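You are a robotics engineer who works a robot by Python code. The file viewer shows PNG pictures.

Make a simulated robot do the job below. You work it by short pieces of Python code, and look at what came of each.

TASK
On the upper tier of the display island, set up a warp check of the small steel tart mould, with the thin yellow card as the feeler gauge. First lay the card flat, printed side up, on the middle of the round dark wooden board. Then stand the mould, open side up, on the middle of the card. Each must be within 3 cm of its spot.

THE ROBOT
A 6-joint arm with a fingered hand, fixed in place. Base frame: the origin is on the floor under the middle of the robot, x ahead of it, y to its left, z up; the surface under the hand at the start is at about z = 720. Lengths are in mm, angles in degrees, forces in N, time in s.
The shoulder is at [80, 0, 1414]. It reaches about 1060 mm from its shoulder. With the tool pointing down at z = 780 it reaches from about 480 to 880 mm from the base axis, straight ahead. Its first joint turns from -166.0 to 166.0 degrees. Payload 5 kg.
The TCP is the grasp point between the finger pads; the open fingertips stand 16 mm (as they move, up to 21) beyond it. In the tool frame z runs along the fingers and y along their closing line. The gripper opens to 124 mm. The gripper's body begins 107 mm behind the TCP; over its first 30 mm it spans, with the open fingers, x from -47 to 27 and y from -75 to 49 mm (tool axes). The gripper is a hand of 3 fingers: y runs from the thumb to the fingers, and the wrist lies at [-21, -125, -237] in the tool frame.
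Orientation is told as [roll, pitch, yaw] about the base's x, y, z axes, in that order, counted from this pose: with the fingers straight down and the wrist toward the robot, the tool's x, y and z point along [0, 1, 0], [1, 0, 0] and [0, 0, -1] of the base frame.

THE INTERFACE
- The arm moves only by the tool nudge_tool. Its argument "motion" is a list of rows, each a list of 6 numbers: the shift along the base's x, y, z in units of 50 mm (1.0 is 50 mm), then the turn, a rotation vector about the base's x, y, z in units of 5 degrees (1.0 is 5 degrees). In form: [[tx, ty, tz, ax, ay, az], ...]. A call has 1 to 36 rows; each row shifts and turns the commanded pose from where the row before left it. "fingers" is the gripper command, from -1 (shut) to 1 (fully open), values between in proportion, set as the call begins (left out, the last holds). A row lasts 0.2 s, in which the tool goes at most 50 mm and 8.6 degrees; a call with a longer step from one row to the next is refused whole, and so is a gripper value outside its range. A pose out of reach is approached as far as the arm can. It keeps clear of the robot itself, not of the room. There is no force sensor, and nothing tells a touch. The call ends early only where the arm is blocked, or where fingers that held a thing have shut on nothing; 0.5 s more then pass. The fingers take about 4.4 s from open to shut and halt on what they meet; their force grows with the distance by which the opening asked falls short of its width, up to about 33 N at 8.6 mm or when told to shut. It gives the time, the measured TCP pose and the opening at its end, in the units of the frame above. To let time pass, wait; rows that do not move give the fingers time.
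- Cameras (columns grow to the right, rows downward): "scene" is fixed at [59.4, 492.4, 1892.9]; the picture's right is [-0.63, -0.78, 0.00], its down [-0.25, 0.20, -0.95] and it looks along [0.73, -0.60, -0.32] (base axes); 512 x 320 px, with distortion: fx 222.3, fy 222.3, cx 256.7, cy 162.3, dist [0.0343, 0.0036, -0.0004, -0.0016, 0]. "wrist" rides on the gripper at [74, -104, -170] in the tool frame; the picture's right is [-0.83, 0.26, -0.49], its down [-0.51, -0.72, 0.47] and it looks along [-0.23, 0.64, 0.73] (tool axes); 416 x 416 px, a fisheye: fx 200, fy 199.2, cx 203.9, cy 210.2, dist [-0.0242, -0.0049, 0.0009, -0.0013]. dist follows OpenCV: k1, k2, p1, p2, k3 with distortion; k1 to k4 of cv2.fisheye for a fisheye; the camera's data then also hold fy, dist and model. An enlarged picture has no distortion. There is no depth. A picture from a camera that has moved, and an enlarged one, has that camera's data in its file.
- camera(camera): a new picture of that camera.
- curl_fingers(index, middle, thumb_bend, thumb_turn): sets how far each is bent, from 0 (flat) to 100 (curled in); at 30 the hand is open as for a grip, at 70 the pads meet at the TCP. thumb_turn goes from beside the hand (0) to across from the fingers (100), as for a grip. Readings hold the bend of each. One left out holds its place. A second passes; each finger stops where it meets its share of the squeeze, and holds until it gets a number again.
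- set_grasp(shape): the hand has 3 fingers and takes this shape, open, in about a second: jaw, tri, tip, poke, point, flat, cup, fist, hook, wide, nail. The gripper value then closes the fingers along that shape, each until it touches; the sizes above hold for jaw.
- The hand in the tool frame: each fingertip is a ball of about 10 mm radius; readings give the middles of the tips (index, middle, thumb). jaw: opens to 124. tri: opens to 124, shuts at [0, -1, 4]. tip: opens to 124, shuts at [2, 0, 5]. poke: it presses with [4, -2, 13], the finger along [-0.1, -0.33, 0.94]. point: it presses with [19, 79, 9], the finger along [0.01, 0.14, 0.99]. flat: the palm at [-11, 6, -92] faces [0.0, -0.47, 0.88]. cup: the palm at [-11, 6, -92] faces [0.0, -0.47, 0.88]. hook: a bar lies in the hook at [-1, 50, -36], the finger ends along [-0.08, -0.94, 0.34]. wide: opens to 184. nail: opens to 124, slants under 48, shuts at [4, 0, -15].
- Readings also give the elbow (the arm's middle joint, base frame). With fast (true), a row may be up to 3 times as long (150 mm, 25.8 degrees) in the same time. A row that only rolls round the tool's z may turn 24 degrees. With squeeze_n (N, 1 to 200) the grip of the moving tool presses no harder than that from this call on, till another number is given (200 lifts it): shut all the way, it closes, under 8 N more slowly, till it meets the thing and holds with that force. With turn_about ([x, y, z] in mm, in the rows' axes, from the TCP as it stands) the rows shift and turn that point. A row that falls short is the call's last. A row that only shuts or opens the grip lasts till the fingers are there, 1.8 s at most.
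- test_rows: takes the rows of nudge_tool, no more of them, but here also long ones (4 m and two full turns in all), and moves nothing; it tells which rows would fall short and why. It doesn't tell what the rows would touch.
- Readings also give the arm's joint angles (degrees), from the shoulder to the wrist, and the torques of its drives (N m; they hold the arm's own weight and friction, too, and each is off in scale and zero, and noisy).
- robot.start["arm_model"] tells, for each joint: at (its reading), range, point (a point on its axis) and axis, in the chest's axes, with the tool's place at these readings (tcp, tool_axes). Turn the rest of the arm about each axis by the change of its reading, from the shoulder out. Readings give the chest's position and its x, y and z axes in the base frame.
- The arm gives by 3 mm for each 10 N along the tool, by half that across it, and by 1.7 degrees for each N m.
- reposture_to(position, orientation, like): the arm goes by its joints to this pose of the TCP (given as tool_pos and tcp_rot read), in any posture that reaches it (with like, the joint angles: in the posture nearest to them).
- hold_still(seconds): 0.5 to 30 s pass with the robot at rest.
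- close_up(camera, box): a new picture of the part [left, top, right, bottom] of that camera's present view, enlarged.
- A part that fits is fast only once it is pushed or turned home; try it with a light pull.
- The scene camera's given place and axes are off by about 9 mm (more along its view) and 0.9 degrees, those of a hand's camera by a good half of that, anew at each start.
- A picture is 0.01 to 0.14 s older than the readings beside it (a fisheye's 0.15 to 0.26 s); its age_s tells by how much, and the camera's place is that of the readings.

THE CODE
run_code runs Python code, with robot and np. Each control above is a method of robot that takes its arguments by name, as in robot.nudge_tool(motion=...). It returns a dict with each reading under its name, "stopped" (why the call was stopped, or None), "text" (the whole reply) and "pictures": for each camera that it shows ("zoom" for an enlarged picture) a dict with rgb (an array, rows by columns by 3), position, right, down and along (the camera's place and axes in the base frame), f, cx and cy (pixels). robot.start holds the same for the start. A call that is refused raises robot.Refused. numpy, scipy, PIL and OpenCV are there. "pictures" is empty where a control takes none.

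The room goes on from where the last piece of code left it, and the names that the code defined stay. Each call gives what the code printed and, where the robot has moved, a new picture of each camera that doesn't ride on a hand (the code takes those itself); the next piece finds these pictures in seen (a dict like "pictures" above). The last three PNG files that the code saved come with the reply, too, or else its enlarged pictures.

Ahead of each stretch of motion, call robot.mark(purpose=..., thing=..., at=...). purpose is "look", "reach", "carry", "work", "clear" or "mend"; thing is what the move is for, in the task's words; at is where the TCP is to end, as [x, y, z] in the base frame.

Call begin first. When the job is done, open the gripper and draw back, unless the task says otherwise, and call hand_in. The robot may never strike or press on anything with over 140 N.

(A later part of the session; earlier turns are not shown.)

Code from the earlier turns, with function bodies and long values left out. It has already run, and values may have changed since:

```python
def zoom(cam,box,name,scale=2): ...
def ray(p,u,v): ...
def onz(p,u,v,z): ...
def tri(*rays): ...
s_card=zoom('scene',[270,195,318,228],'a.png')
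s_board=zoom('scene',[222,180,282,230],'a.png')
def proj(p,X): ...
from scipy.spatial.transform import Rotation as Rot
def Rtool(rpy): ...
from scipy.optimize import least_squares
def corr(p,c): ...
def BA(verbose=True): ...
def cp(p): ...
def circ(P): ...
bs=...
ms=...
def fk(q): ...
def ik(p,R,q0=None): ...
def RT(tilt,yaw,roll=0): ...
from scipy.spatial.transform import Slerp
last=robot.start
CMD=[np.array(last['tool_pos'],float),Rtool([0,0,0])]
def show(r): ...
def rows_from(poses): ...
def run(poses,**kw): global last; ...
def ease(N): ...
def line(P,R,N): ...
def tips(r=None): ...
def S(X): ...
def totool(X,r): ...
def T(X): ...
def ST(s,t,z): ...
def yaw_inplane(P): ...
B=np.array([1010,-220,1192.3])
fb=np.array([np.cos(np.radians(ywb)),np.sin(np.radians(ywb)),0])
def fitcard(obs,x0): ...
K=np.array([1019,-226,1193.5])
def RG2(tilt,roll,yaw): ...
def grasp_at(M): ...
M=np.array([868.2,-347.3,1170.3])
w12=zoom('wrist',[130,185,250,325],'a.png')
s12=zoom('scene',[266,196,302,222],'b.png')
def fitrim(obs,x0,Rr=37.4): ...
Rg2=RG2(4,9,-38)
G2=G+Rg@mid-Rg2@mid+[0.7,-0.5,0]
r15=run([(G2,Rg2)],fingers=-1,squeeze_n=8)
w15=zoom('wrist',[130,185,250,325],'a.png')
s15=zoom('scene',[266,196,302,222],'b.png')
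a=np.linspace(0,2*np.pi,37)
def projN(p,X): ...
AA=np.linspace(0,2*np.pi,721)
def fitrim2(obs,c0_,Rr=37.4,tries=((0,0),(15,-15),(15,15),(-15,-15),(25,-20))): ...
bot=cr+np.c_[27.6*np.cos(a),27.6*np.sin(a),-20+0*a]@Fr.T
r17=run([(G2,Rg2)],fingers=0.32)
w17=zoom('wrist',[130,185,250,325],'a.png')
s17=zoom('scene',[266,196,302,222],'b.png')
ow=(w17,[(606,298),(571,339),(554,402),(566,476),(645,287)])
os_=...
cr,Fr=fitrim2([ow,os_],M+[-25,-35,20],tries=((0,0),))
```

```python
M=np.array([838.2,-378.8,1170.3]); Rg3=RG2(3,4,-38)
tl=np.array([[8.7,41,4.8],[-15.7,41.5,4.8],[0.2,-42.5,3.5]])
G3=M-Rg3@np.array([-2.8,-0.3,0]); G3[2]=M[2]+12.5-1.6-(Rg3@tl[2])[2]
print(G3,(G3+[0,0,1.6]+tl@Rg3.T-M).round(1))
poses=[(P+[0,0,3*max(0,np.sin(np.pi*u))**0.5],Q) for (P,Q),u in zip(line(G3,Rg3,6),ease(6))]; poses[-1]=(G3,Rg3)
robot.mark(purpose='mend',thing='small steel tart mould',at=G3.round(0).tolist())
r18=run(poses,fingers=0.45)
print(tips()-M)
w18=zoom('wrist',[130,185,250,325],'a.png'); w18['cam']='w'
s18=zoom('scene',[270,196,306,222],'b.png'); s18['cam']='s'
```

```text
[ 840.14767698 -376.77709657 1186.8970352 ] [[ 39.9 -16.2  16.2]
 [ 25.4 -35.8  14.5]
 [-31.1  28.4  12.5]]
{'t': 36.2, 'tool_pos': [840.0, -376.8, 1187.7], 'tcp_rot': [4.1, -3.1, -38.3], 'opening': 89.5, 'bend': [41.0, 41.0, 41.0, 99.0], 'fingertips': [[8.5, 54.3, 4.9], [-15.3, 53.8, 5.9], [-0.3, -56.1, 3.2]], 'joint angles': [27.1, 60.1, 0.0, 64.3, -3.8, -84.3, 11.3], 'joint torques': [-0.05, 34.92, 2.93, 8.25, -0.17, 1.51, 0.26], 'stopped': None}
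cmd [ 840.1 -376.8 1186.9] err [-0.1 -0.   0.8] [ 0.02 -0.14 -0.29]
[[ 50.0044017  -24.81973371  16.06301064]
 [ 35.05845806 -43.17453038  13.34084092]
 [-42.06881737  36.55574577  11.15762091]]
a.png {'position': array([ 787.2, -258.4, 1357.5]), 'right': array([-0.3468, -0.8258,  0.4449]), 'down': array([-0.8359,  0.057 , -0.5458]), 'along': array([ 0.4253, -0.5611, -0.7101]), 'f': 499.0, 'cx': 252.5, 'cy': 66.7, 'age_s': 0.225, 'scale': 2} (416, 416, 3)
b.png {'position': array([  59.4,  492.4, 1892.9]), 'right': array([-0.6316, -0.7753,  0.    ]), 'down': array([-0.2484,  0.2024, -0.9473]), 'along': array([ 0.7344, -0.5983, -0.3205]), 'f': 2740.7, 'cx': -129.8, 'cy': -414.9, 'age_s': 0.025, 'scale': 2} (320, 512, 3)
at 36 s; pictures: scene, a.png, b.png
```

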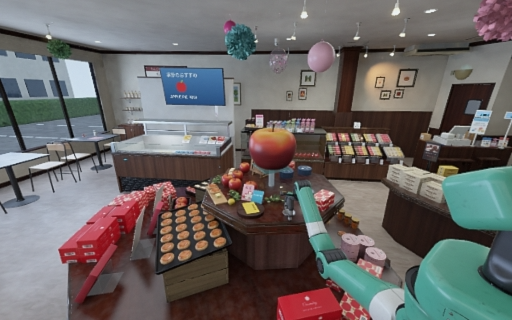

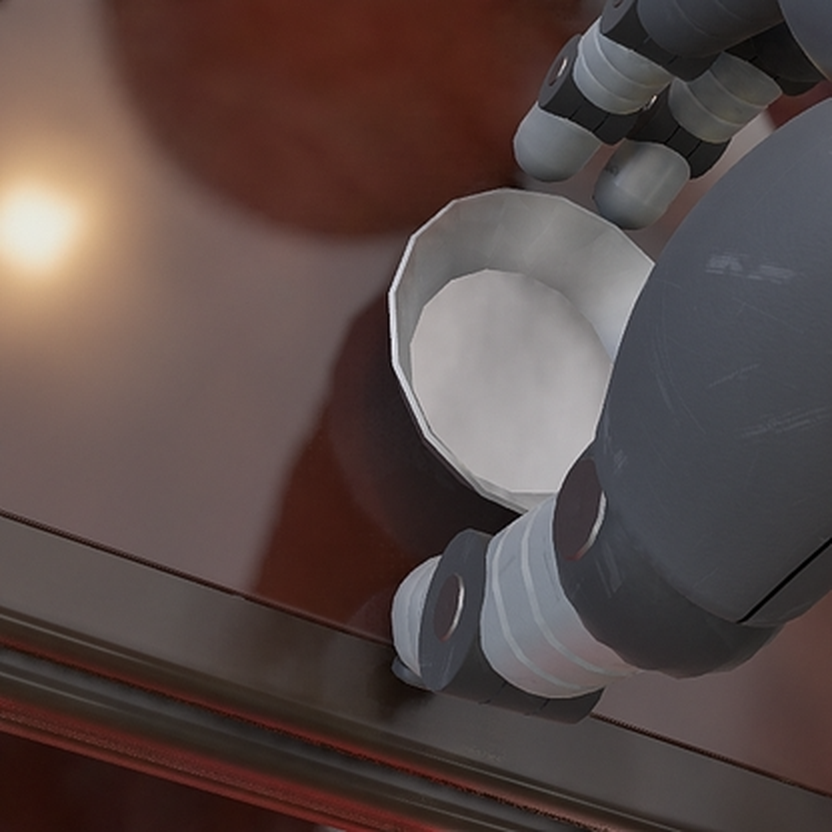

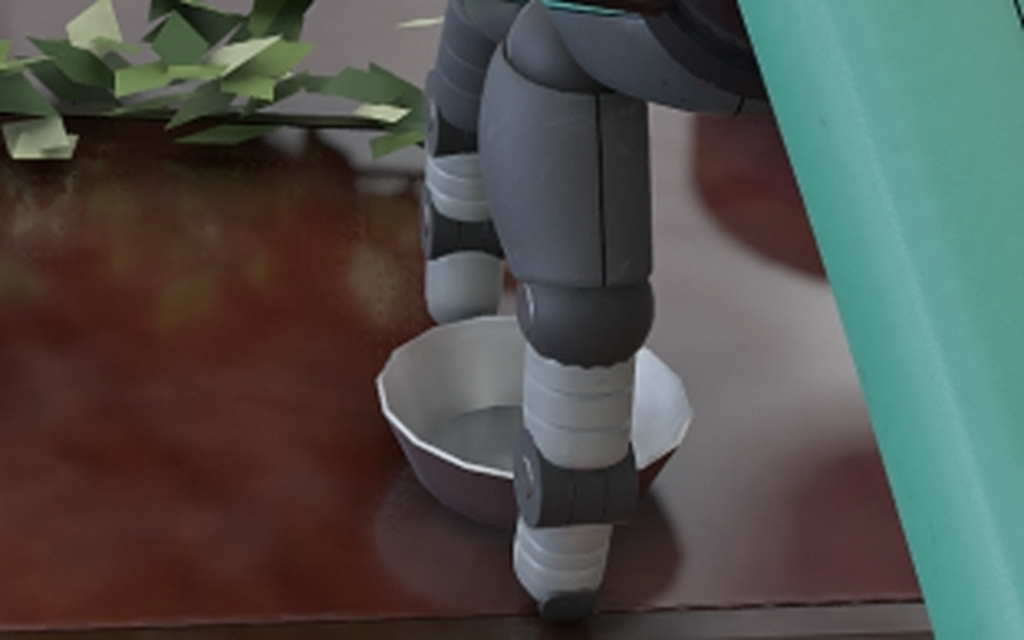

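```python
ow=(w18,[(411,236),(451,201),(503,187),(563,198),(620,228),(655,265),(388,293),(391,363),(422,437),(478,494)]); os_=(s18,[(376,383),(393,350),(433,326),(485,316),(381,418),(412,452),(465,474),(679,377),(693,412),(680,447),(643,472)])
cr,Fr=fitrim2([ow,os_],M+[0,0,20],tries=((0,0),)); ct=totool(cr,r18); print(ct)
assert -6<ct[0]<0.5
G3=G3+[0,0,0.7]
r19=run([(G3,Rg3)]*6,fingers=0.005,squeeze_n=8)
print(tips()-M)
w19=zoom('wrist',[130,185,250,325],'a.png'); w19['cam']='w'
s19=zoom('scene',[270,196,306,222],'b.png'); s19['cam']='s'
```

```text
rim [ 840.1 -379.7 1187.4   -2.3   -1.8] rms px 2.69
[-2.23587044  1.84602854  0.24625377]
{'t': 38.3, 'tool_pos': [840.3, -376.6, 1188.1], 'tcp_rot': [4.0, -3.1, -38.0], 'opening': 54.0, 'bend': [52.0, 52.0, 54.0, 100.0], 'fingertips': [[9.1, 37.1, 5.2], [-15.8, 37.9, 3.6], [0.2, -38.5, 3.9]], 'joint angles': [27.1, 60.2, 0.0, 64.2, -3.9, -84.3, 11.3], 'joint torques': [0.26, 34.74, 2.51, 8.23, -0.01, 1.34, 0.19], 'stopped': None}
cmd [ 840.1 -376.8 1187.6] err [0.2 0.2 0.5] [-0.06 -0.08  0.  ]
[[ 37.29861679 -13.3199225   15.26043669]
 [ 22.57276259 -33.47804091  15.16307211]
 [-27.73849781  26.11081156  11.84708987]]
a.png {'position': array([ 787.5, -258.3, 1357.9]), 'right': array([-0.3459, -0.8259,  0.4453]), 'down': array([-0.8363,  0.0563, -0.5453]), 'along': array([ 0.4252, -0.561 , -0.7103]), 'f': 499.0, 'cx': 252.5, 'cy': 66.7, 'age_s': 0.226, 'scale': 2} (416, 416, 3)
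b.png {'position': array([  59.4,  492.4, 1892.9]), 'right': array([-0.6316, -0.7753,  0.    ]), 'down': array([-0.2484,  0.2024, -0.9473]), 'along': array([ 0.7344, -0.5983, -0.3205]), 'f': 2740.7, 'cx': -129.8, 'cy': -414.9, 'age_s': 0.027, 'scale': 2} (320, 512, 3)
at 38 s; pictures: scene, a.png, b.png
```

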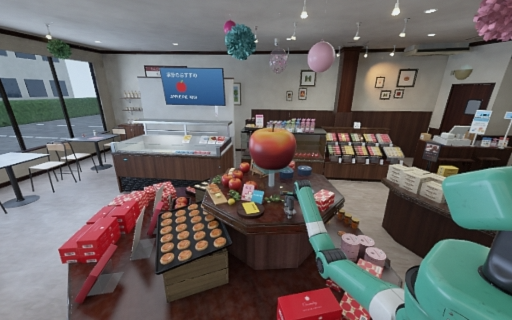

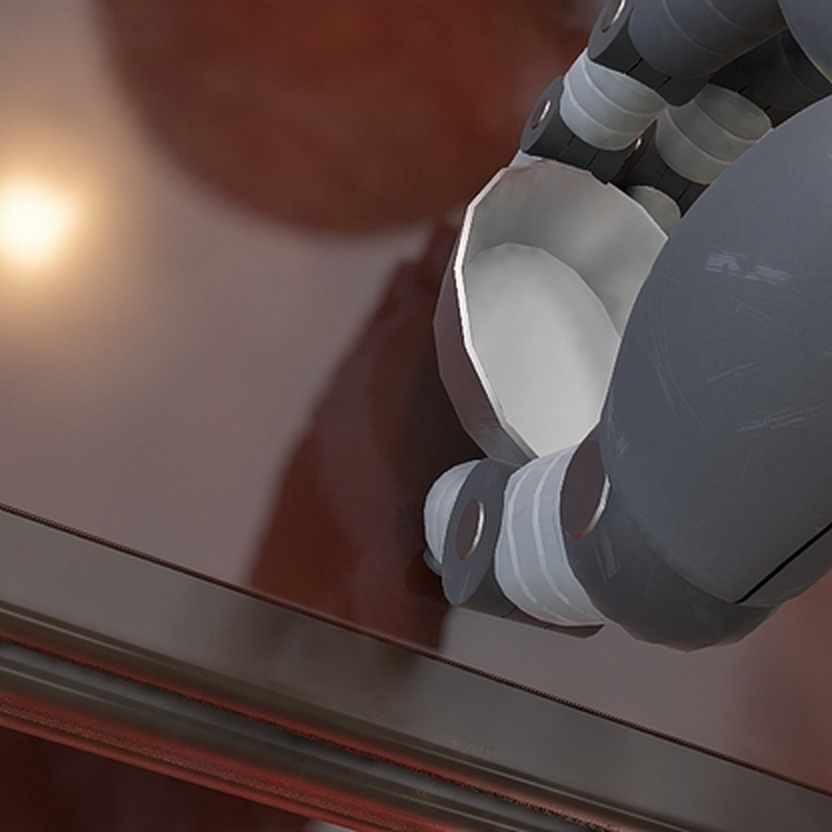

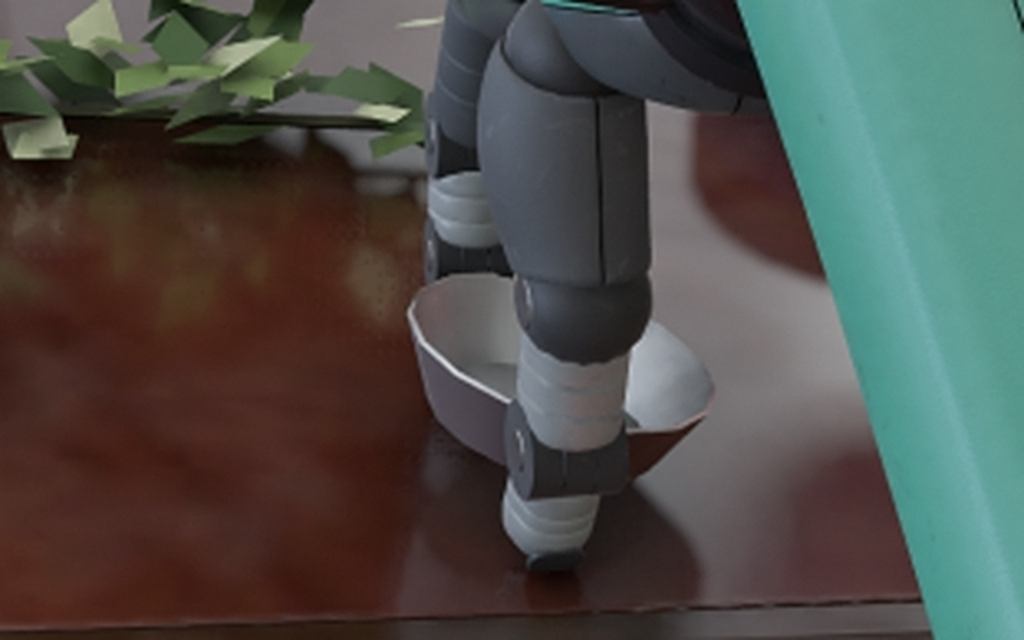

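```python
print(r19['text'])
ow=(w19,[(469,205),(502,169),(545,160),(588,173),(630,199),(667,237),(454,269),(464,347),(496,418),(532,459)]); os_=(s19,[(407,314),(417,291),(445,277),(486,273),(417,342),(450,371),(512,401),(626,430),(658,433),(696,422),(714,398),(709,370),(683,342),(652,319)])
fitrim2([ow],M+[-3,-5,28])
cr,Fr=fitrim2([ow,os_],M+[-3,-5,28])
print(np.degrees(np.arccos(Fr[2,2])),Fr[:,2],totool(cr,r19),Rtool(r19['tcp_rot']).T@Fr[:,2])
for t in tips():
    l=Fr.T@(t-cr); print(l.round(1),np.hypot(*l[:2]).round(1),np.degrees(np.arctan2(l[1],l[0])).round(0))
bot=cr+np.c_[27.6*np.cos(a),27.6*np.sin(a),-19.5+0*a]@Fr.T; print(bot[:,2].min(),bot[:,2].max())
z1=zoom('wrist',[190,195,245,250],'a.png')
```

```text
t: 38.3
tool_pos: [840.3, -376.6, 1188.1]
tcp_rot: [4.0, -3.1, -38.0]
opening: 54.0
shape: jaw
bend: [52.0, 52.0, 54.0, 100.0]
fingertips: [[9.1, 37.1, 5.2], [-15.8, 37.9, 3.6], [0.2, -38.5, 3.9]]
joint angles: [27.1, 60.2, 0.0, 64.2, -3.9, -84.3, 11.3]
joint torques: [0.26, 34.74, 2.51, 8.23, -0.01, 1.34, 0.19]
elbow: [419.0, -169.9, 1240.6]
joints allow a turn about the tool's z of: [60.0, -60.0]
chest position: [0.4, -0.6, 1413.9]
chest axes: [[1.0, 0.0, 0.0], [0.0, 1.0, 0.0], [0.0, 0.0, 1.0]]
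rim [ 837.7 -384.  1200.6   11.    -5.7] rms px 0.96
rim [ 837.7 -384.  1200.6   11.    -5.7] rms px 0.96
rim [ 837.3 -384.3 1200.6   10.6   -5.1] rms px 1.88
rim [ 837.3 -384.3 1200.6   10.6   -5.1] rms px 1.88
11.775079517898503 [-0.0884519  -0.1839047   0.97895624] [ -6.97000525   3.06126479 -12.88155653] [-0.13086522  0.09639909 -0.98670234]
[ 36.7 -10.8 -16.7] 38.3 -16.0
[ 22.2 -30.5 -11.7] 37.8 -54.0
[-28.7  27.9 -21.5] 40.0 136.0
1175.905403158032 1187.138166879622
a.png {'position': array([ 787.5, -258.3, 1357.9]), 'right': array([-0.3459, -0.8259,  0.4453]), 'down': array([-0.8363,  0.0563, -0.5453]), 'along': array([ 0.4252, -0.561 , -0.7103]), 'f': 1467.5, 'cx': 104.1, 'cy': 113.9, 'age_s': 0.226, 'scale': 2} (416, 416, 3)
at 38 s; pictures: a.png
```

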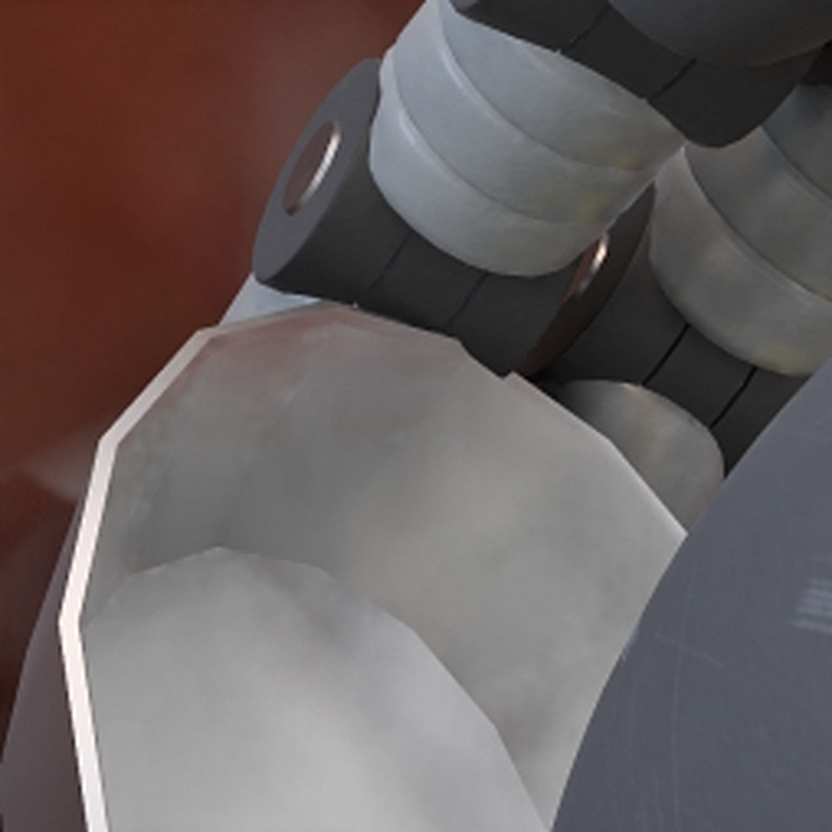

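```python
ct19=totool(cr,r19); nt19=Rtool(r19['tcp_rot']).T@Fr[:,2]
R4=RG2(5.5,-6,-34)
print(R4@nt19)
robot.mark(purpose='carry',thing='small steel tart mould',at=[1014,-220,1218])
r20=run(line(CMD[0]+[1,1,16],R4,5))
print(tips()-M)
w20=zoom('wrist',[130,185,250,325],'a.png'); w20['cam']='w'
s20=zoom('scene',[270,196,306,222],'b.png'); s20['cam']='s'
```

```text
[-0.01461371 -0.02272269  0.99963499]
{'t': 39.8, 'tool_pos': [841.2, -375.6, 1203.7], 'tcp_rot': [-6.1, -5.4, -34.1], 'opening': 55.6, 'bend': [53.0, 52.0, 50.0, 100.0], 'fingertips': [[9.6, 36.3, 5.2], [-16.5, 36.9, 5.6], [0.0, -38.8, 2.7]], 'joint angles': [24.3, 61.0, 0.0, 64.6, -11.5, -84.2, 4.8], 'joint torques': [0.38, 35.19, 2.57, 9.46, -0.4, 1.57, 0.33], 'stopped': None}
cmd [ 841.1 -375.8 1203.6] err [0.1 0.2 0.1] [-0.03  0.14 -0.11]
[[ 38.44947972  -9.94069654  30.65291389]
 [ 24.18531743 -31.67544172  33.07459227]
 [-28.93779455  24.4770245   27.07579984]]
a.png {'position': array([ 793.6, -234.3, 1354.6]), 'right': array([-0.2633, -0.7554,  0.5999]), 'down': array([-0.8726, -0.0786, -0.4821]), 'along': array([ 0.4113, -0.6505, -0.6385]), 'f': 499.0, 'cx': 252.5, 'cy': 66.7, 'age_s': 0.228, 'scale': 2} (416, 416, 3)
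b.png {'position': array([  59.4,  492.4, 1892.9]), 'right': array([-0.6316, -0.7753,  0.    ]), 'down': array([-0.2484,  0.2024, -0.9473]), 'along': array([ 0.7344, -0.5983, -0.3205]), 'f': 2740.7, 'cx': -129.8, 'cy': -414.9, 'age_s': 0.029, 'scale': 2} (320, 512, 3)
at 40 s; pictures: scene, a.png, b.png
```

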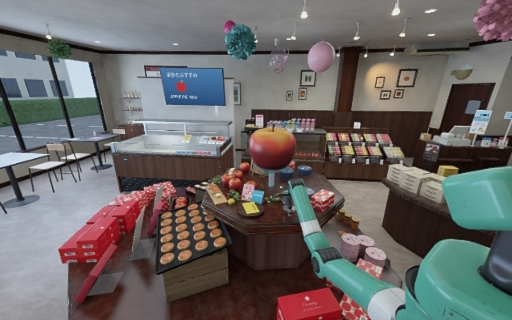

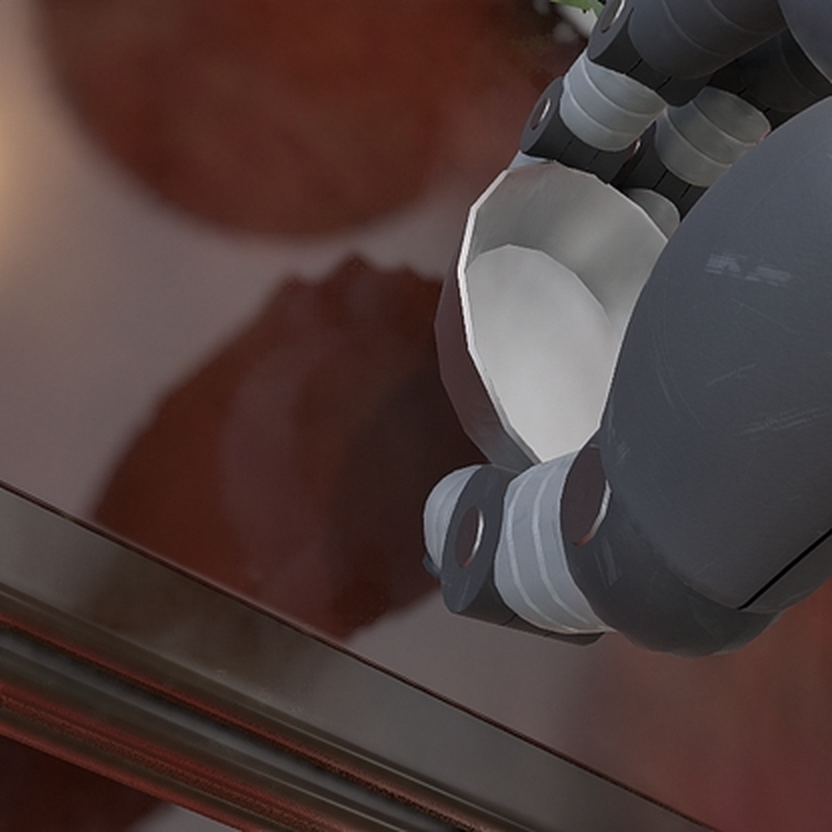

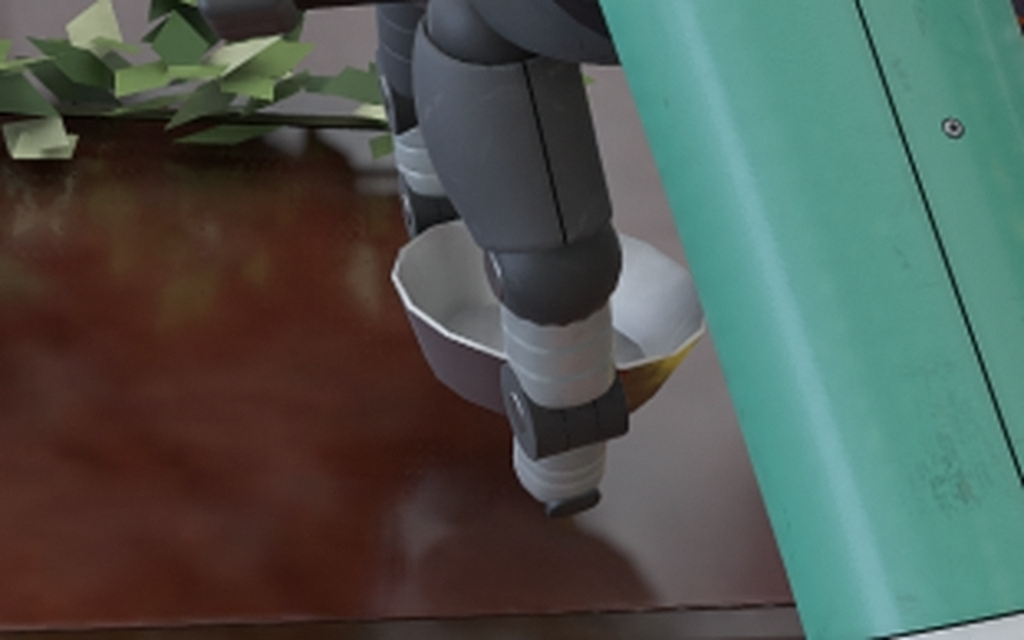

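```python
R5=RG2(14,-6,-20); f5=np.array([np.cos(np.radians(-20)),np.sin(np.radians(-20)),0]); l5=np.array([-f5[1],f5[0],0])
tl=np.array([[9.3,36.7,5.2],[-16.2,37.4,4.8],[0,-38.7,3.3]])
put=K-6*f5+4.5*l5; put[2]=1193.7+14.5-0.7-(R5@tl[2])[2]; print(put)
p0=CMD[0].copy(); sl=Slerp([0,1],Rot.from_matrix([CMD[1],R5])); poses=[]
for u in ease(15):
    h=min(1,u/0.93); h=0.5*h+0.5*(3*h*h-2*h**3)
    P=p0+(put-p0)*h; P[2]=p0[2]+(put[2]-p0[2])*u+22*max(0,np.sin(np.pi*u))**0.7
    poses.append((P,sl(min(1,h**1.5)).as_matrix()))
poses[-1]=(put,R5)
q=np.array(last['joint angles'])
for P,Q in poses:
    q,er=ik(P,Q,q); print(P.round(0),q.round(0),round(er,1),(P+tl@Q.T).round(0).tolist())
print(robot.test_rows(motion=rows_from(poses+[(put+[0,0,4],R5)]))['text'])
```

```text
[1014.90093492 -219.71926235 1220.0468125 ]
[ 845. -372. 1209.] [ 24.  62.   0.  64. -12. -84.   5.] 0.0 [[881.0, -386.0, 1207.0], [867.0, -407.0, 1210.0], [813.0, -351.0, 1202.0]]
[ 852. -366. 1214.] [ 23.  63.   0.  63. -12. -84.   5.] 0.0 [[888.0, -379.0, 1212.0], [874.0, -401.0, 1215.0], [820.0, -345.0, 1207.0]]
[ 862. -357. 1219.] [ 22.  64.   0.  61. -12. -83.   6.] 0.0 [[897.0, -371.0, 1216.0], [884.0, -392.0, 1220.0], [830.0, -337.0, 1212.0]]
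[ 874. -346. 1223.] [ 21.  65.   0.  59. -13. -82.   7.] 0.0 [[910.0, -359.0, 1221.0], [897.0, -380.0, 1224.0], [842.0, -326.0, 1216.0]]
[ 890. -332. 1227.] [ 20.  66.   0.  57. -13. -81.   7.] 0.0 [[926.0, -344.0, 1226.0], [913.0, -366.0, 1229.0], [857.0, -312.0, 1220.0]]
[ 907. -316. 1231.] [ 19.  68.   0.  53. -13. -78.   8.] 0.0 [[944.0, -328.0, 1229.0], [931.0, -350.0, 1232.0], [875.0, -297.0, 1222.0]]
[ 926. -299. 1233.] [ 17.  69.   0.  50. -14. -75.   9.] 0.0 [[963.0, -310.0, 1232.0], [951.0, -332.0, 1235.0], [893.0, -281.0, 1224.0]]
[ 946. -282. 1234.] [ 16.  71.   0.  46. -14. -72.   9.] 0.0 [[983.0, -291.0, 1234.0], [971.0, -314.0, 1237.0], [912.0, -265.0, 1225.0]]
[ 964. -265. 1235.] [ 15.  73.   0.  42. -14. -68.   9.] 0.0 [[1002.0, -273.0, 1235.0], [991.0, -296.0, 1238.0], [930.0, -249.0, 1224.0]]
[ 981. -250. 1234.] [ 13.  75.   0.  37. -14. -65.  10.] 0.0 [[1018.0, -257.0, 1235.0], [1008.0, -281.0, 1238.0], [947.0, -236.0, 1223.0]]
[ 995. -238. 1233.] [ 13.  77.   0.  32. -14. -61.  10.] 0.0 [[1032.0, -244.0, 1235.0], [1023.0, -267.0, 1238.0], [960.0, -224.0, 1221.0]]
[1005. -228. 1230.] [ 12.  78.   0.  28. -14. -57.  10.] 0.0 [[1043.0, -234.0, 1233.0], [1034.0, -257.0, 1236.0], [971.0, -215.0, 1218.0]]
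[1013. -222. 1228.] [ 12.  80.   0.  23. -14. -54.  10.] 0.0 [[1051.0, -226.0, 1230.0], [1042.0, -250.0, 1234.0], [978.0, -209.0, 1215.0]]
[1015. -220. 1225.] [ 11.  81.   0.  22. -14. -53.  11.] 0.0 [[1053.0, -224.0, 1227.0], [1044.0, -248.0, 1231.0], [980.0, -207.0, 1212.0]]
[1015. -220. 1220.] [ 11.  80.   0.  22. -14. -53.  11.] 0.0 [[1053.0, -224.0, 1223.0], [1044.0, -248.0, 1226.0], [980.0, -207.0, 1208.0]]
every row is in reach
fingertips at the last pose, as now bent (base frame): [[1052.0, -224.0, 1228.0], [1044.0, -248.0, 1231.0], [980.0, -207.0, 1213.0]]
at 40 s; pictures: scene
```

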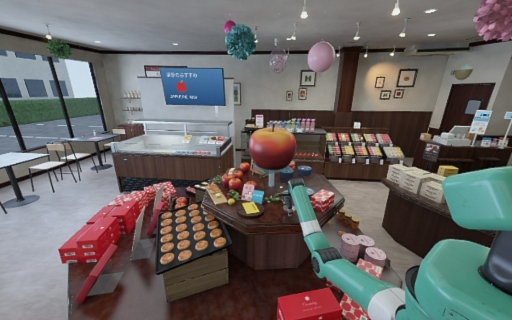

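```python
robot.mark(purpose='carry',thing='small steel tart mould',at=put.round(0).tolist())
r21=run(poses)
print(tips()-K)
w21=zoom('wrist',[130,185,250,325],'a.png'); w21['cam']='w'
s21=zoom('scene',[232,193,274,221],'b.png'); s21['cam']='s'
```

```text
{'t': 43.3, 'tool_pos': [1015.3, -221.8, 1220.9], 'tcp_rot': [-5.8, -14.2, -20.1], 'opening': 55.6, 'bend': [53.0, 52.0, 50.0, 100.0], 'fingertips': [[9.6, 36.3, 5.2], [-16.5, 36.9, 5.6], [0.0, -38.8, 2.7]], 'joint angles': [11.6, 80.0, 0.0, 22.6, -14.1, -53.0, 10.5], 'joint torques': [0.57, 38.66, 2.97, 10.46, -0.26, 1.85, 0.25], 'stopped': None}
cmd [1014.9 -219.7 1220. ] err [ 0.4 -2.1  0.9] [ 0.11 -0.25 -0.05]
[[ 33.86445615   0.06407066  30.34885108]
 [ 24.95727112 -24.369865    32.66722187]
 [-38.49850371  16.64389594  15.27797074]]
a.png {'position': array([ 913.4,  -88.7, 1353.3]), 'right': array([-0.157 , -0.7684,  0.6206]), 'down': array([-0.7513, -0.315 , -0.58  ]), 'along': array([ 0.6411, -0.5572, -0.5278]), 'f': 499.0, 'cx': 252.5, 'cy': 66.7, 'age_s': 0.231, 'scale': 2} (416, 416, 3)
b.png {'position': array([  59.4,  492.4, 1892.9]), 'right': array([-0.6316, -0.7753,  0.    ]), 'down': array([-0.2484,  0.2024, -0.9473]), 'along': array([ 0.7344, -0.5983, -0.3205]), 'f': 2551.8, 'cx': 298.2, 'cy': -352.3, 'age_s': 0.032, 'scale': 2} (320, 512, 3)
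at 43 s; pictures: scene, a.png, b.png
```

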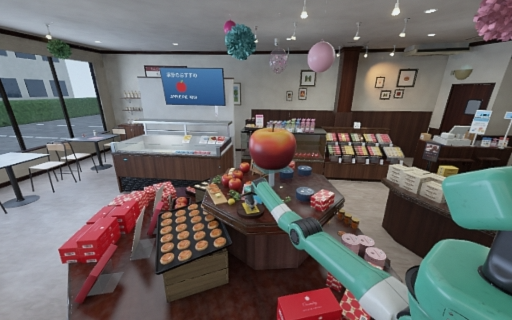

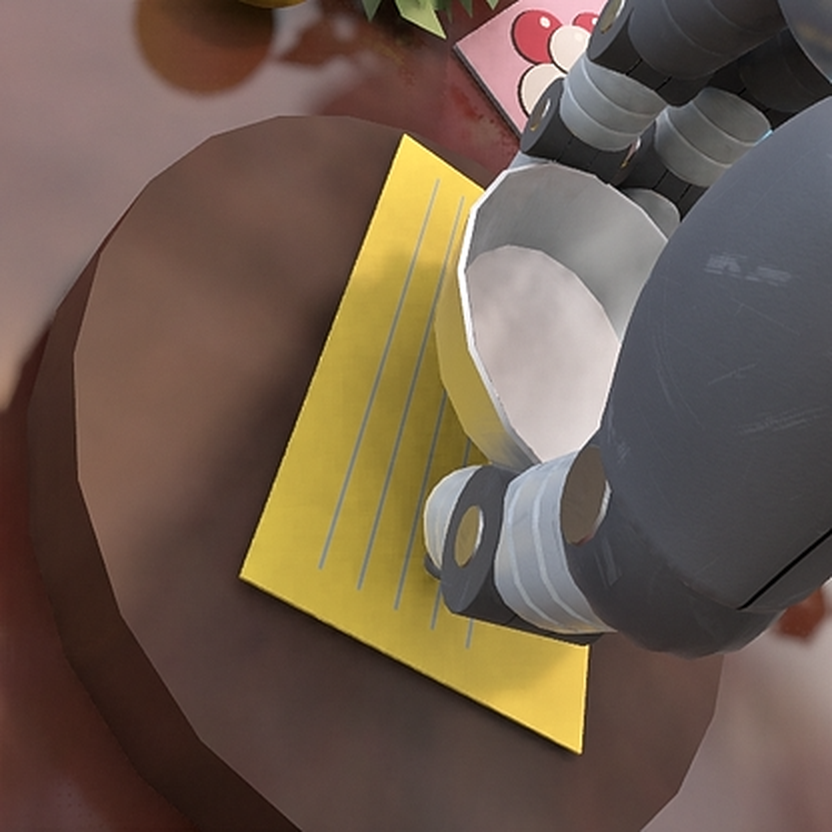

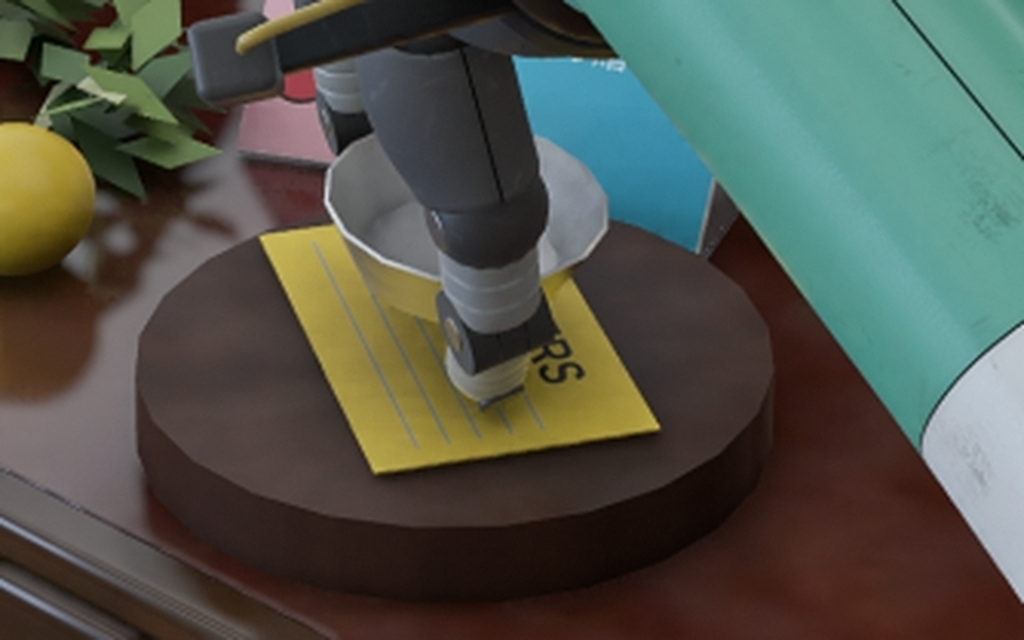

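```python
robot.mark(purpose='clear',thing='small steel tart mould',at=put.round(0).tolist())
r22=run([(put,R5)]*3+[(put+[0,0,0.6],R5),(put+[0,0,1.2],R5)],fingers=0.33)
print(tips()-K)
w22=zoom('wrist',[130,185,250,325],'a.png'); w22['cam']='w'
s22=zoom('scene',[232,193,274,221],'b.png'); s22['cam']='s'
```

```text
{'t': 45.8, 'tool_pos': [1014.0, -219.8, 1222.9], 'tcp_rot': [-5.8, -14.1, -20.1], 'opening': 82.8, 'bend': [44.0, 44.0, 42.0, 99.0], 'fingertips': [[9.1, 51.0, 5.4], [-15.5, 49.9, 5.2], [0.7, -51.6, 3.4]], 'joint angles': [11.5, 80.2, 0.0, 22.4, -14.1, -53.0, 10.6], 'joint torques': [-0.14, 38.34, 2.83, 10.68, -0.49, 1.96, 0.43], 'stopped': None}
cmd [1014.9 -219.7 1221.2] err [-0.9 -0.1  1.7] [ 0.15 -0.16 -0.05]
[[ 45.81408062  -3.3358277   35.72196179]
 [ 35.79413664 -25.70887837  38.05805386]
 [-51.08604703  23.44080612  13.48017356]]
a.png {'position': array([ 913.5,  -88.1, 1353.3]), 'right': array([-0.1582, -0.7691,  0.6194]), 'down': array([-0.7514, -0.3132, -0.5808]), 'along': array([ 0.6406, -0.5572, -0.5283]), 'f': 499.0, 'cx': 252.5, 'cy': 66.7, 'age_s': 0.233, 'scale': 2} (416, 416, 3)
b.png {'position': array([  59.4,  492.4, 1892.9]), 'right': array([-0.6316, -0.7753,  0.    ]), 'down': array([-0.2484,  0.2024, -0.9473]), 'along': array([ 0.7344, -0.5983, -0.3205]), 'f': 2551.8, 'cx': 298.2, 'cy': -352.3, 'age_s': 0.034, 'scale': 2} (320, 512, 3)
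at 46 s; pictures: scene, a.png, b.png
```

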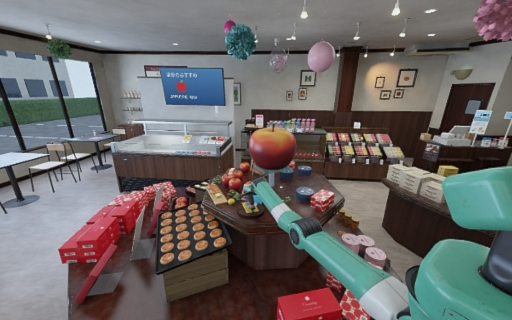

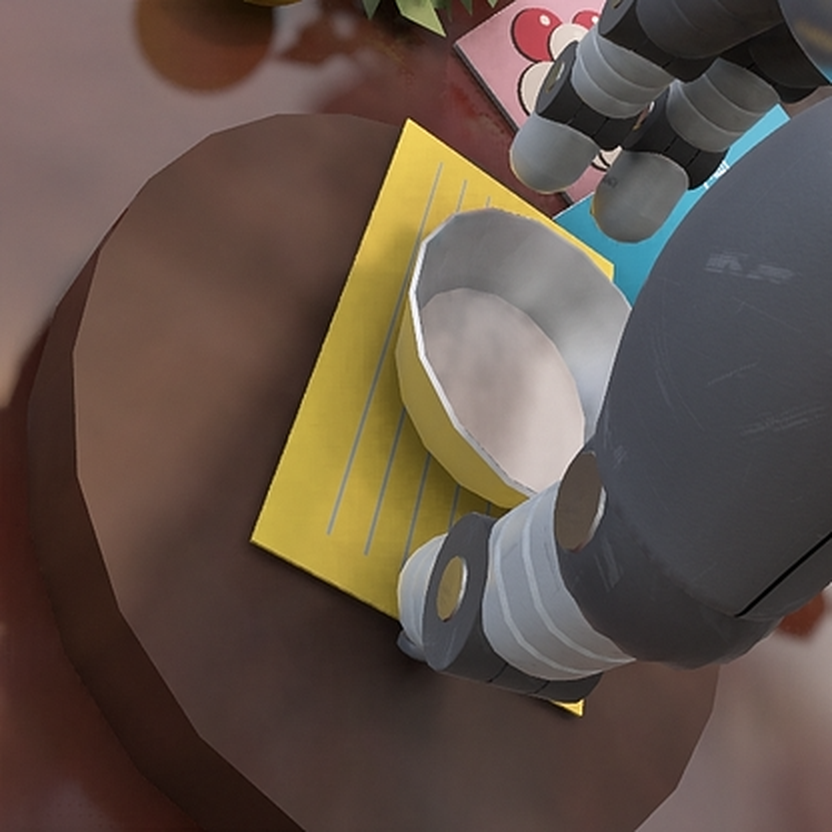

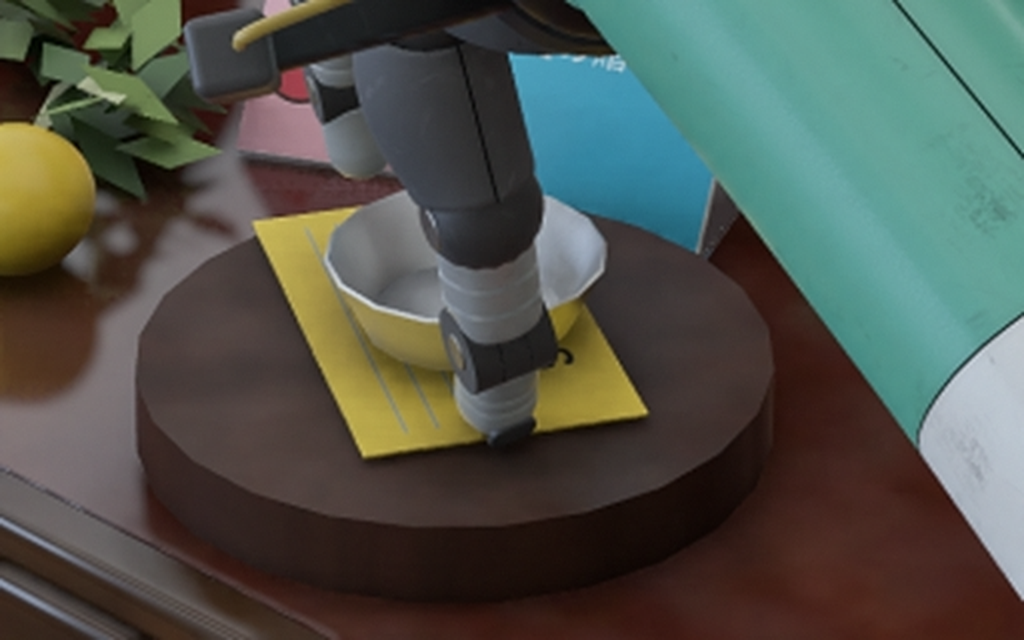

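```python
Cw=np.array([onz(cp(w22),*q,1193.7) for q in [(251,539),(408,117),(612,265),(583,714)]]); print(Cw.round(1),Cw.mean(0))
bw22=circ([onz(cp(w22),*q,1192.3) for q in [(74,354),(101,248),(149,180),(211,134),(281,114),(357,117),(78,480),(121,612),(202,741),(680,792),(716,708)]]); print('board',bw22,np.linalg.norm(Cw.mean(0)[:2]-bw22[0]))
Cs=np.array([onz(cp(s22),*q,1193.7) for q in [(251,220),(649,413)]]); bs22=circ([onz(cp(s_board),*q,1192.3) for q in bs]); print(Cs.mean(0),bs22,np.linalg.norm(Cs.mean(0)[:2]-bs22[0]))
cr,Fr=fitrim2([(w22,[(422,242),(454,214),(496,208),(543,221),(591,254),(630,305),(408,295),(420,363),(462,430),(520,487)]),(s22,[(323,260),(332,229),(361,204),(338,289),(381,311),(435,319),(580,298),(604,270),(606,240),(584,213)])],K+[5,0,20],tries=((0,0),))
print(cr-Cw.mean(0),cr-Cs.mean(0),[np.linalg.norm((t-cr)[:2]) for t in tips()])
```

```text
[[ 979.3 -168.5 1193.7]
 [1099.2 -215.5 1193.7]
 [1070.1 -285.8 1193.7]
 [ 951.4 -240.3 1193.7]] [1025.00093749 -227.52496261 1193.7       ]
board (array([1010.8, -220.1]), np.float64(85.5), np.float64(0.2)) 16.02487739302208
[1026.61430385 -229.39807251 1193.7       ] (array([1010. , -220.9]), np.float64(84.4), np.float64(0.86)) 18.66152000493734
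rim [1018.  -229.8 1216.    -0.4   -0.2] rms px 2.87
[-7.03519149 -2.22629741 22.31752517] [-8.64855785 -0.35318751 22.31752517] [np.float64(46.850176526683335), np.float64(42.87735253822236), np.float64(56.96130657291687)]
at 46 s; pictures: none, as the robot has not moved
```

```python
p0=CMD[0].copy(); end=np.array([850,-300,1320.]); R6=RG2(14,0,-22); sl=Slerp([0,1],Rot.from_matrix([CMD[1],R6])); ctl=p0-8*f5+[0,0,90]
poses=[((1-u)**2*p0+2*u*(1-u)*ctl+u*u*end,sl(min(1,u*u)).as_matrix()) for u in ease(10)]
for P,Q in poses[:5]: print((P+np.array(last['fingertips'])@Q.T-cr).round(0).tolist())
t=robot.test_rows(motion=rows_from(poses))['text']; print(t); assert 'every row' in t
robot.mark(purpose='clear',thing='small steel tart mould',at=end.tolist())
r23=run(poses,fingers=1)
s23=zoom('scene',[222,180,282,230],'a.png'); s23['cam']='s'
s24=zoom('scene',[200,160,340,248],'b.png')
w=robot.camera(camera='wrist'); W=dict(w['pictures']['wrist']); W['cam']='w'; u,v=proj(cp(W),B); print(u,v)
w23=zoom('wrist',[int(u-55),int(v-55),int(u+55),int(v+55)],'c.png'); w23['cam']='w'
```

```text
[[46.0, 1.0, 23.0], [36.0, -22.0, 25.0], [-51.0, 27.0, 1.0]]
[[42.0, -1.0, 37.0], [32.0, -23.0, 39.0], [-55.0, 26.0, 15.0]]
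[[34.0, -4.0, 53.0], [24.0, -26.0, 55.0], [-63.0, 23.0, 30.0]]
[[21.0, -10.0, 68.0], [11.0, -32.0, 70.0], [-76.0, 17.0, 46.0]]
[[3.0, -18.0, 81.0], [-7.0, -41.0, 83.0], [-94.0, 9.0, 59.0]]
every row is in reach
fingertips at the last pose, as now bent (base frame): [[900.0, -311.0, 1328.0], [890.0, -333.0, 1328.0], [805.0, -282.0, 1305.0]]
{'t': 48.4, 'tool_pos': [848.9, -299.8, 1320.8], 'tcp_rot': [0.2, -14.3, -21.8], 'opening': 122.0, 'bend': [30.0, 30.0, 32.0, 97.0], 'fingertips': [[8.9, 70.9, 4.6], [-16.3, 71.3, 4.5], [-0.1, -73.4, 2.1]], 'joint angles': [23.0, 62.4, 0.0, 79.1, 1.0, -90.2, -0.6], 'joint torques': [0.22, 34.25, 2.76, 7.68, 0.0, 1.86, 0.32], 'stopped': None}
cmd [ 850. -300. 1320.] err [-1.1  0.2  0.8] [ 0.07 -0.35  0.25]
a.png {'position': array([  59.4,  492.4, 1892.9]), 'right': array([-0.6316, -0.7753,  0.    ]), 'down': array([-0.2484,  0.2024, -0.9473]), 'along': array([ 0.7344, -0.5983, -0.3205]), 'f': 1427.7, 'cx': 285.7, 'cy': -113.8, 'age_s': 0.036, 'scale': 2} (320, 512, 3)
b.png {'position': array([  59.4,  492.4, 1892.9]), 'right': array([-0.6316, -0.7753,  0.    ]), 'down': array([-0.2484,  0.2024, -0.9473]), 'along': array([ 0.7344, -0.5983, -0.3205]), 'f': 811.7, 'cx': 207.3, 'cy': 8.4, 'age_s': 0.036, 'scale': 2} (320, 512, 3)
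119.73792254492234 203.59093451398095
c.png {'position': array([ 744.1, -178.6, 1458.6]), 'right': array([-0.1856, -0.8204,  0.541 ]), 'down': array([-0.7303, -0.2532, -0.6345]), 'along': array([ 0.6575, -0.5128, -0.5521]), 'f': 554.3, 'cx': 499.4, 'cy': 235.3, 'age_s': 0.235, 'scale': 2} (416, 416, 3)
at 48 s; pictures: scene, a.png, b.png, c.png
```

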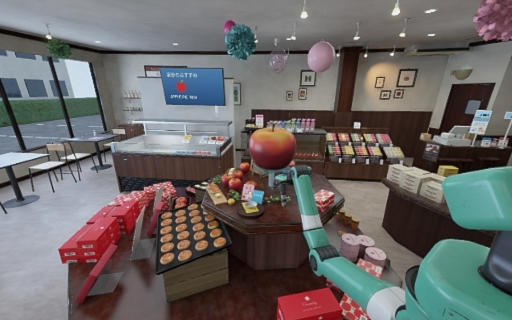

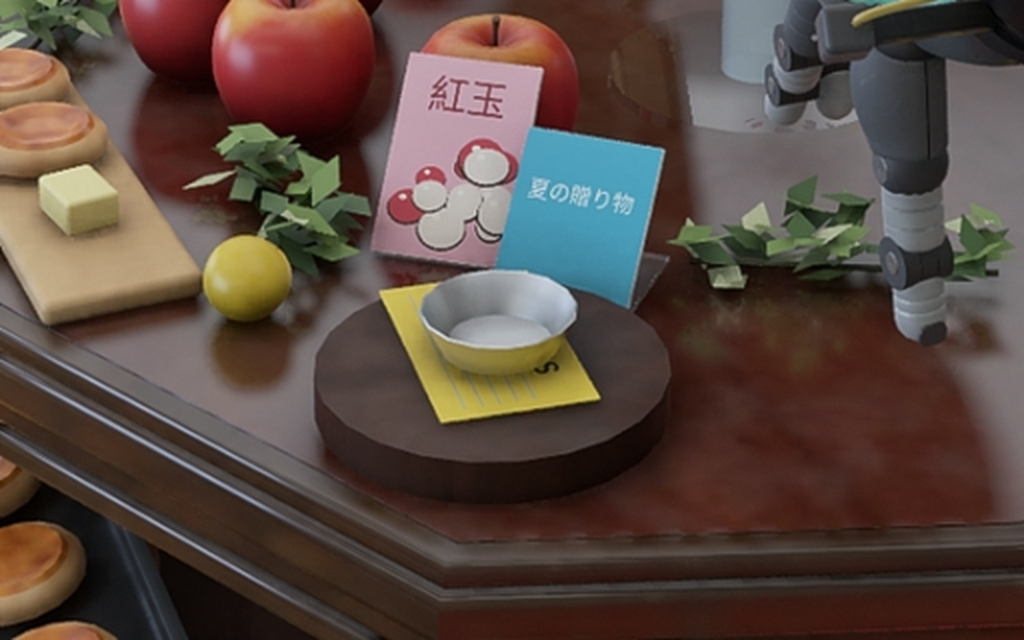

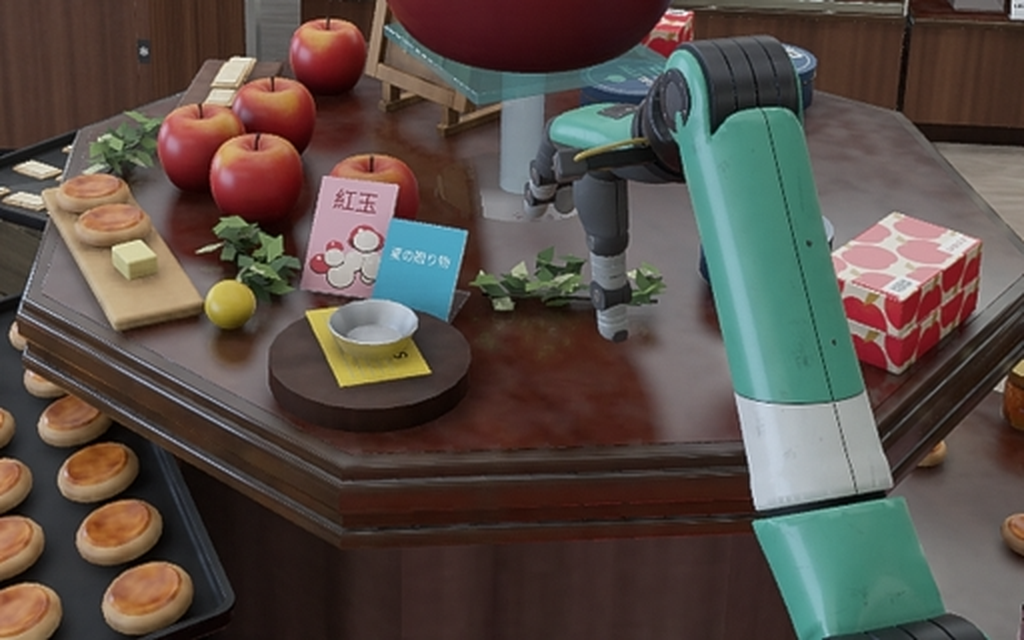

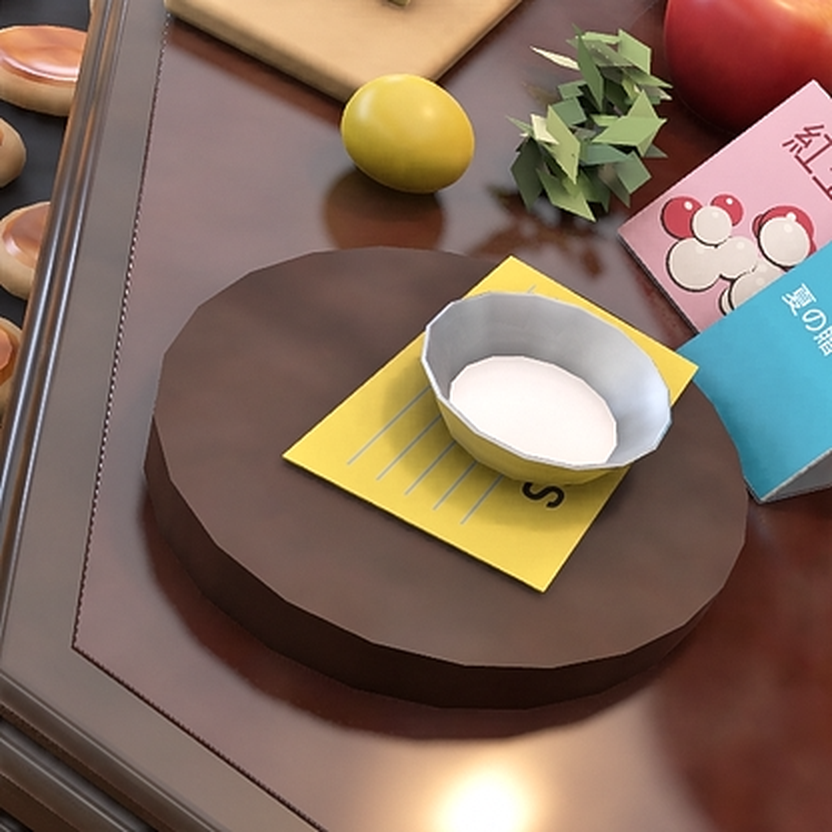

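```python
Cw=np.array([onz(cp(w23),*q,1194) for q in [(283,455),(511,256),(698,367),(544,589)]]).mean(0)
bb=circ([onz(cp(w23),*q,1192.3) for q in [(153,416),(164,358),(198,308),(248,273),(311,252),(376,246),(172,481),(220,546),(289,601),(375,643),(467,665),(556,667),(633,648),(732,573),(747,522)]])
cr,Fr=fitrim2([(w23,[(426,326),(451,303),(490,292),(538,295),(586,312),(629,341),(659,377),(672,415),(660,447),(626,466),(578,470),(523,456),(473,430),(436,394),(420,358)]),(s23,[(418,312),(426,293),(455,276),(497,269),(541,276),(570,292),(578,312),(564,332),(528,346),(482,348),(441,336)])],K+[0,0,20],tries=((0,0),))
print('card-board',np.linalg.norm(Cw[:2]-bb[0]),'mould-card',np.linalg.norm((cr-Cw)[:2]),bb)
zoom('scene',[265,230,409,320],'a.png');
```

```text
rim [1013.7 -228.2 1217.6    1.     0.9] rms px 1.78
card-board 16.808656132178324 mould-card 10.13325980149163 (array([1008.4, -218.2]), np.float64(84.4), np.float64(0.23))
a.png {'position': array([  59.4,  492.4, 1892.9]), 'right': array([-0.6316, -0.7753,  0.    ]), 'down': array([-0.2484,  0.2024, -0.9473]), 'along': array([ 0.7344, -0.5983, -0.3205]), 'f': 803.6, 'cx': -30.1, 'cy': -240.7, 'age_s': 0.036, 'scale': 2} (320, 512, 3)
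at 48 s; pictures: a.png
```

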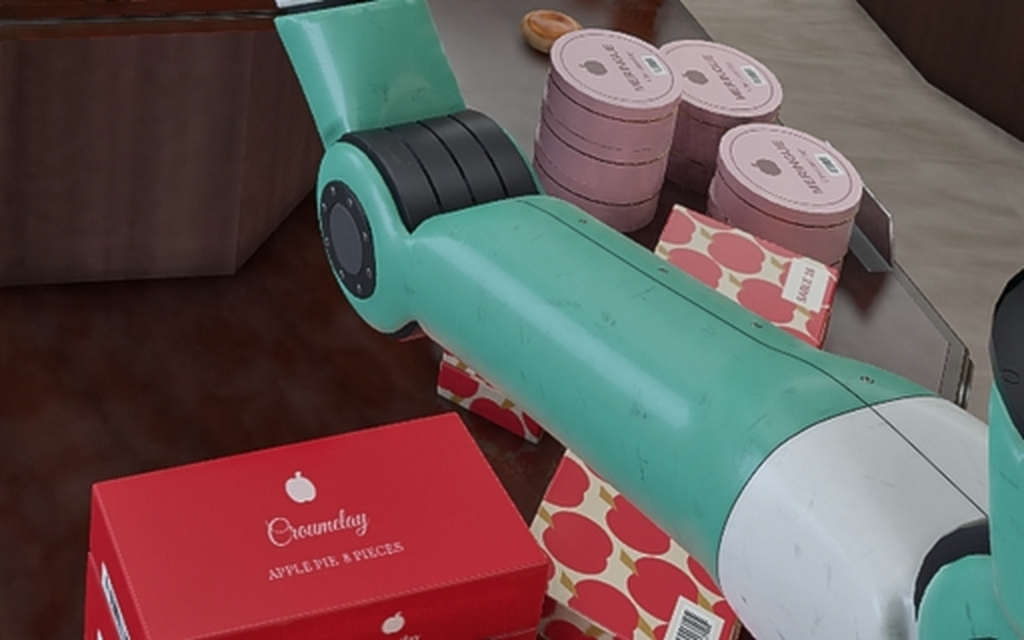

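Request:
hand_in()

```text
Handed in.
```

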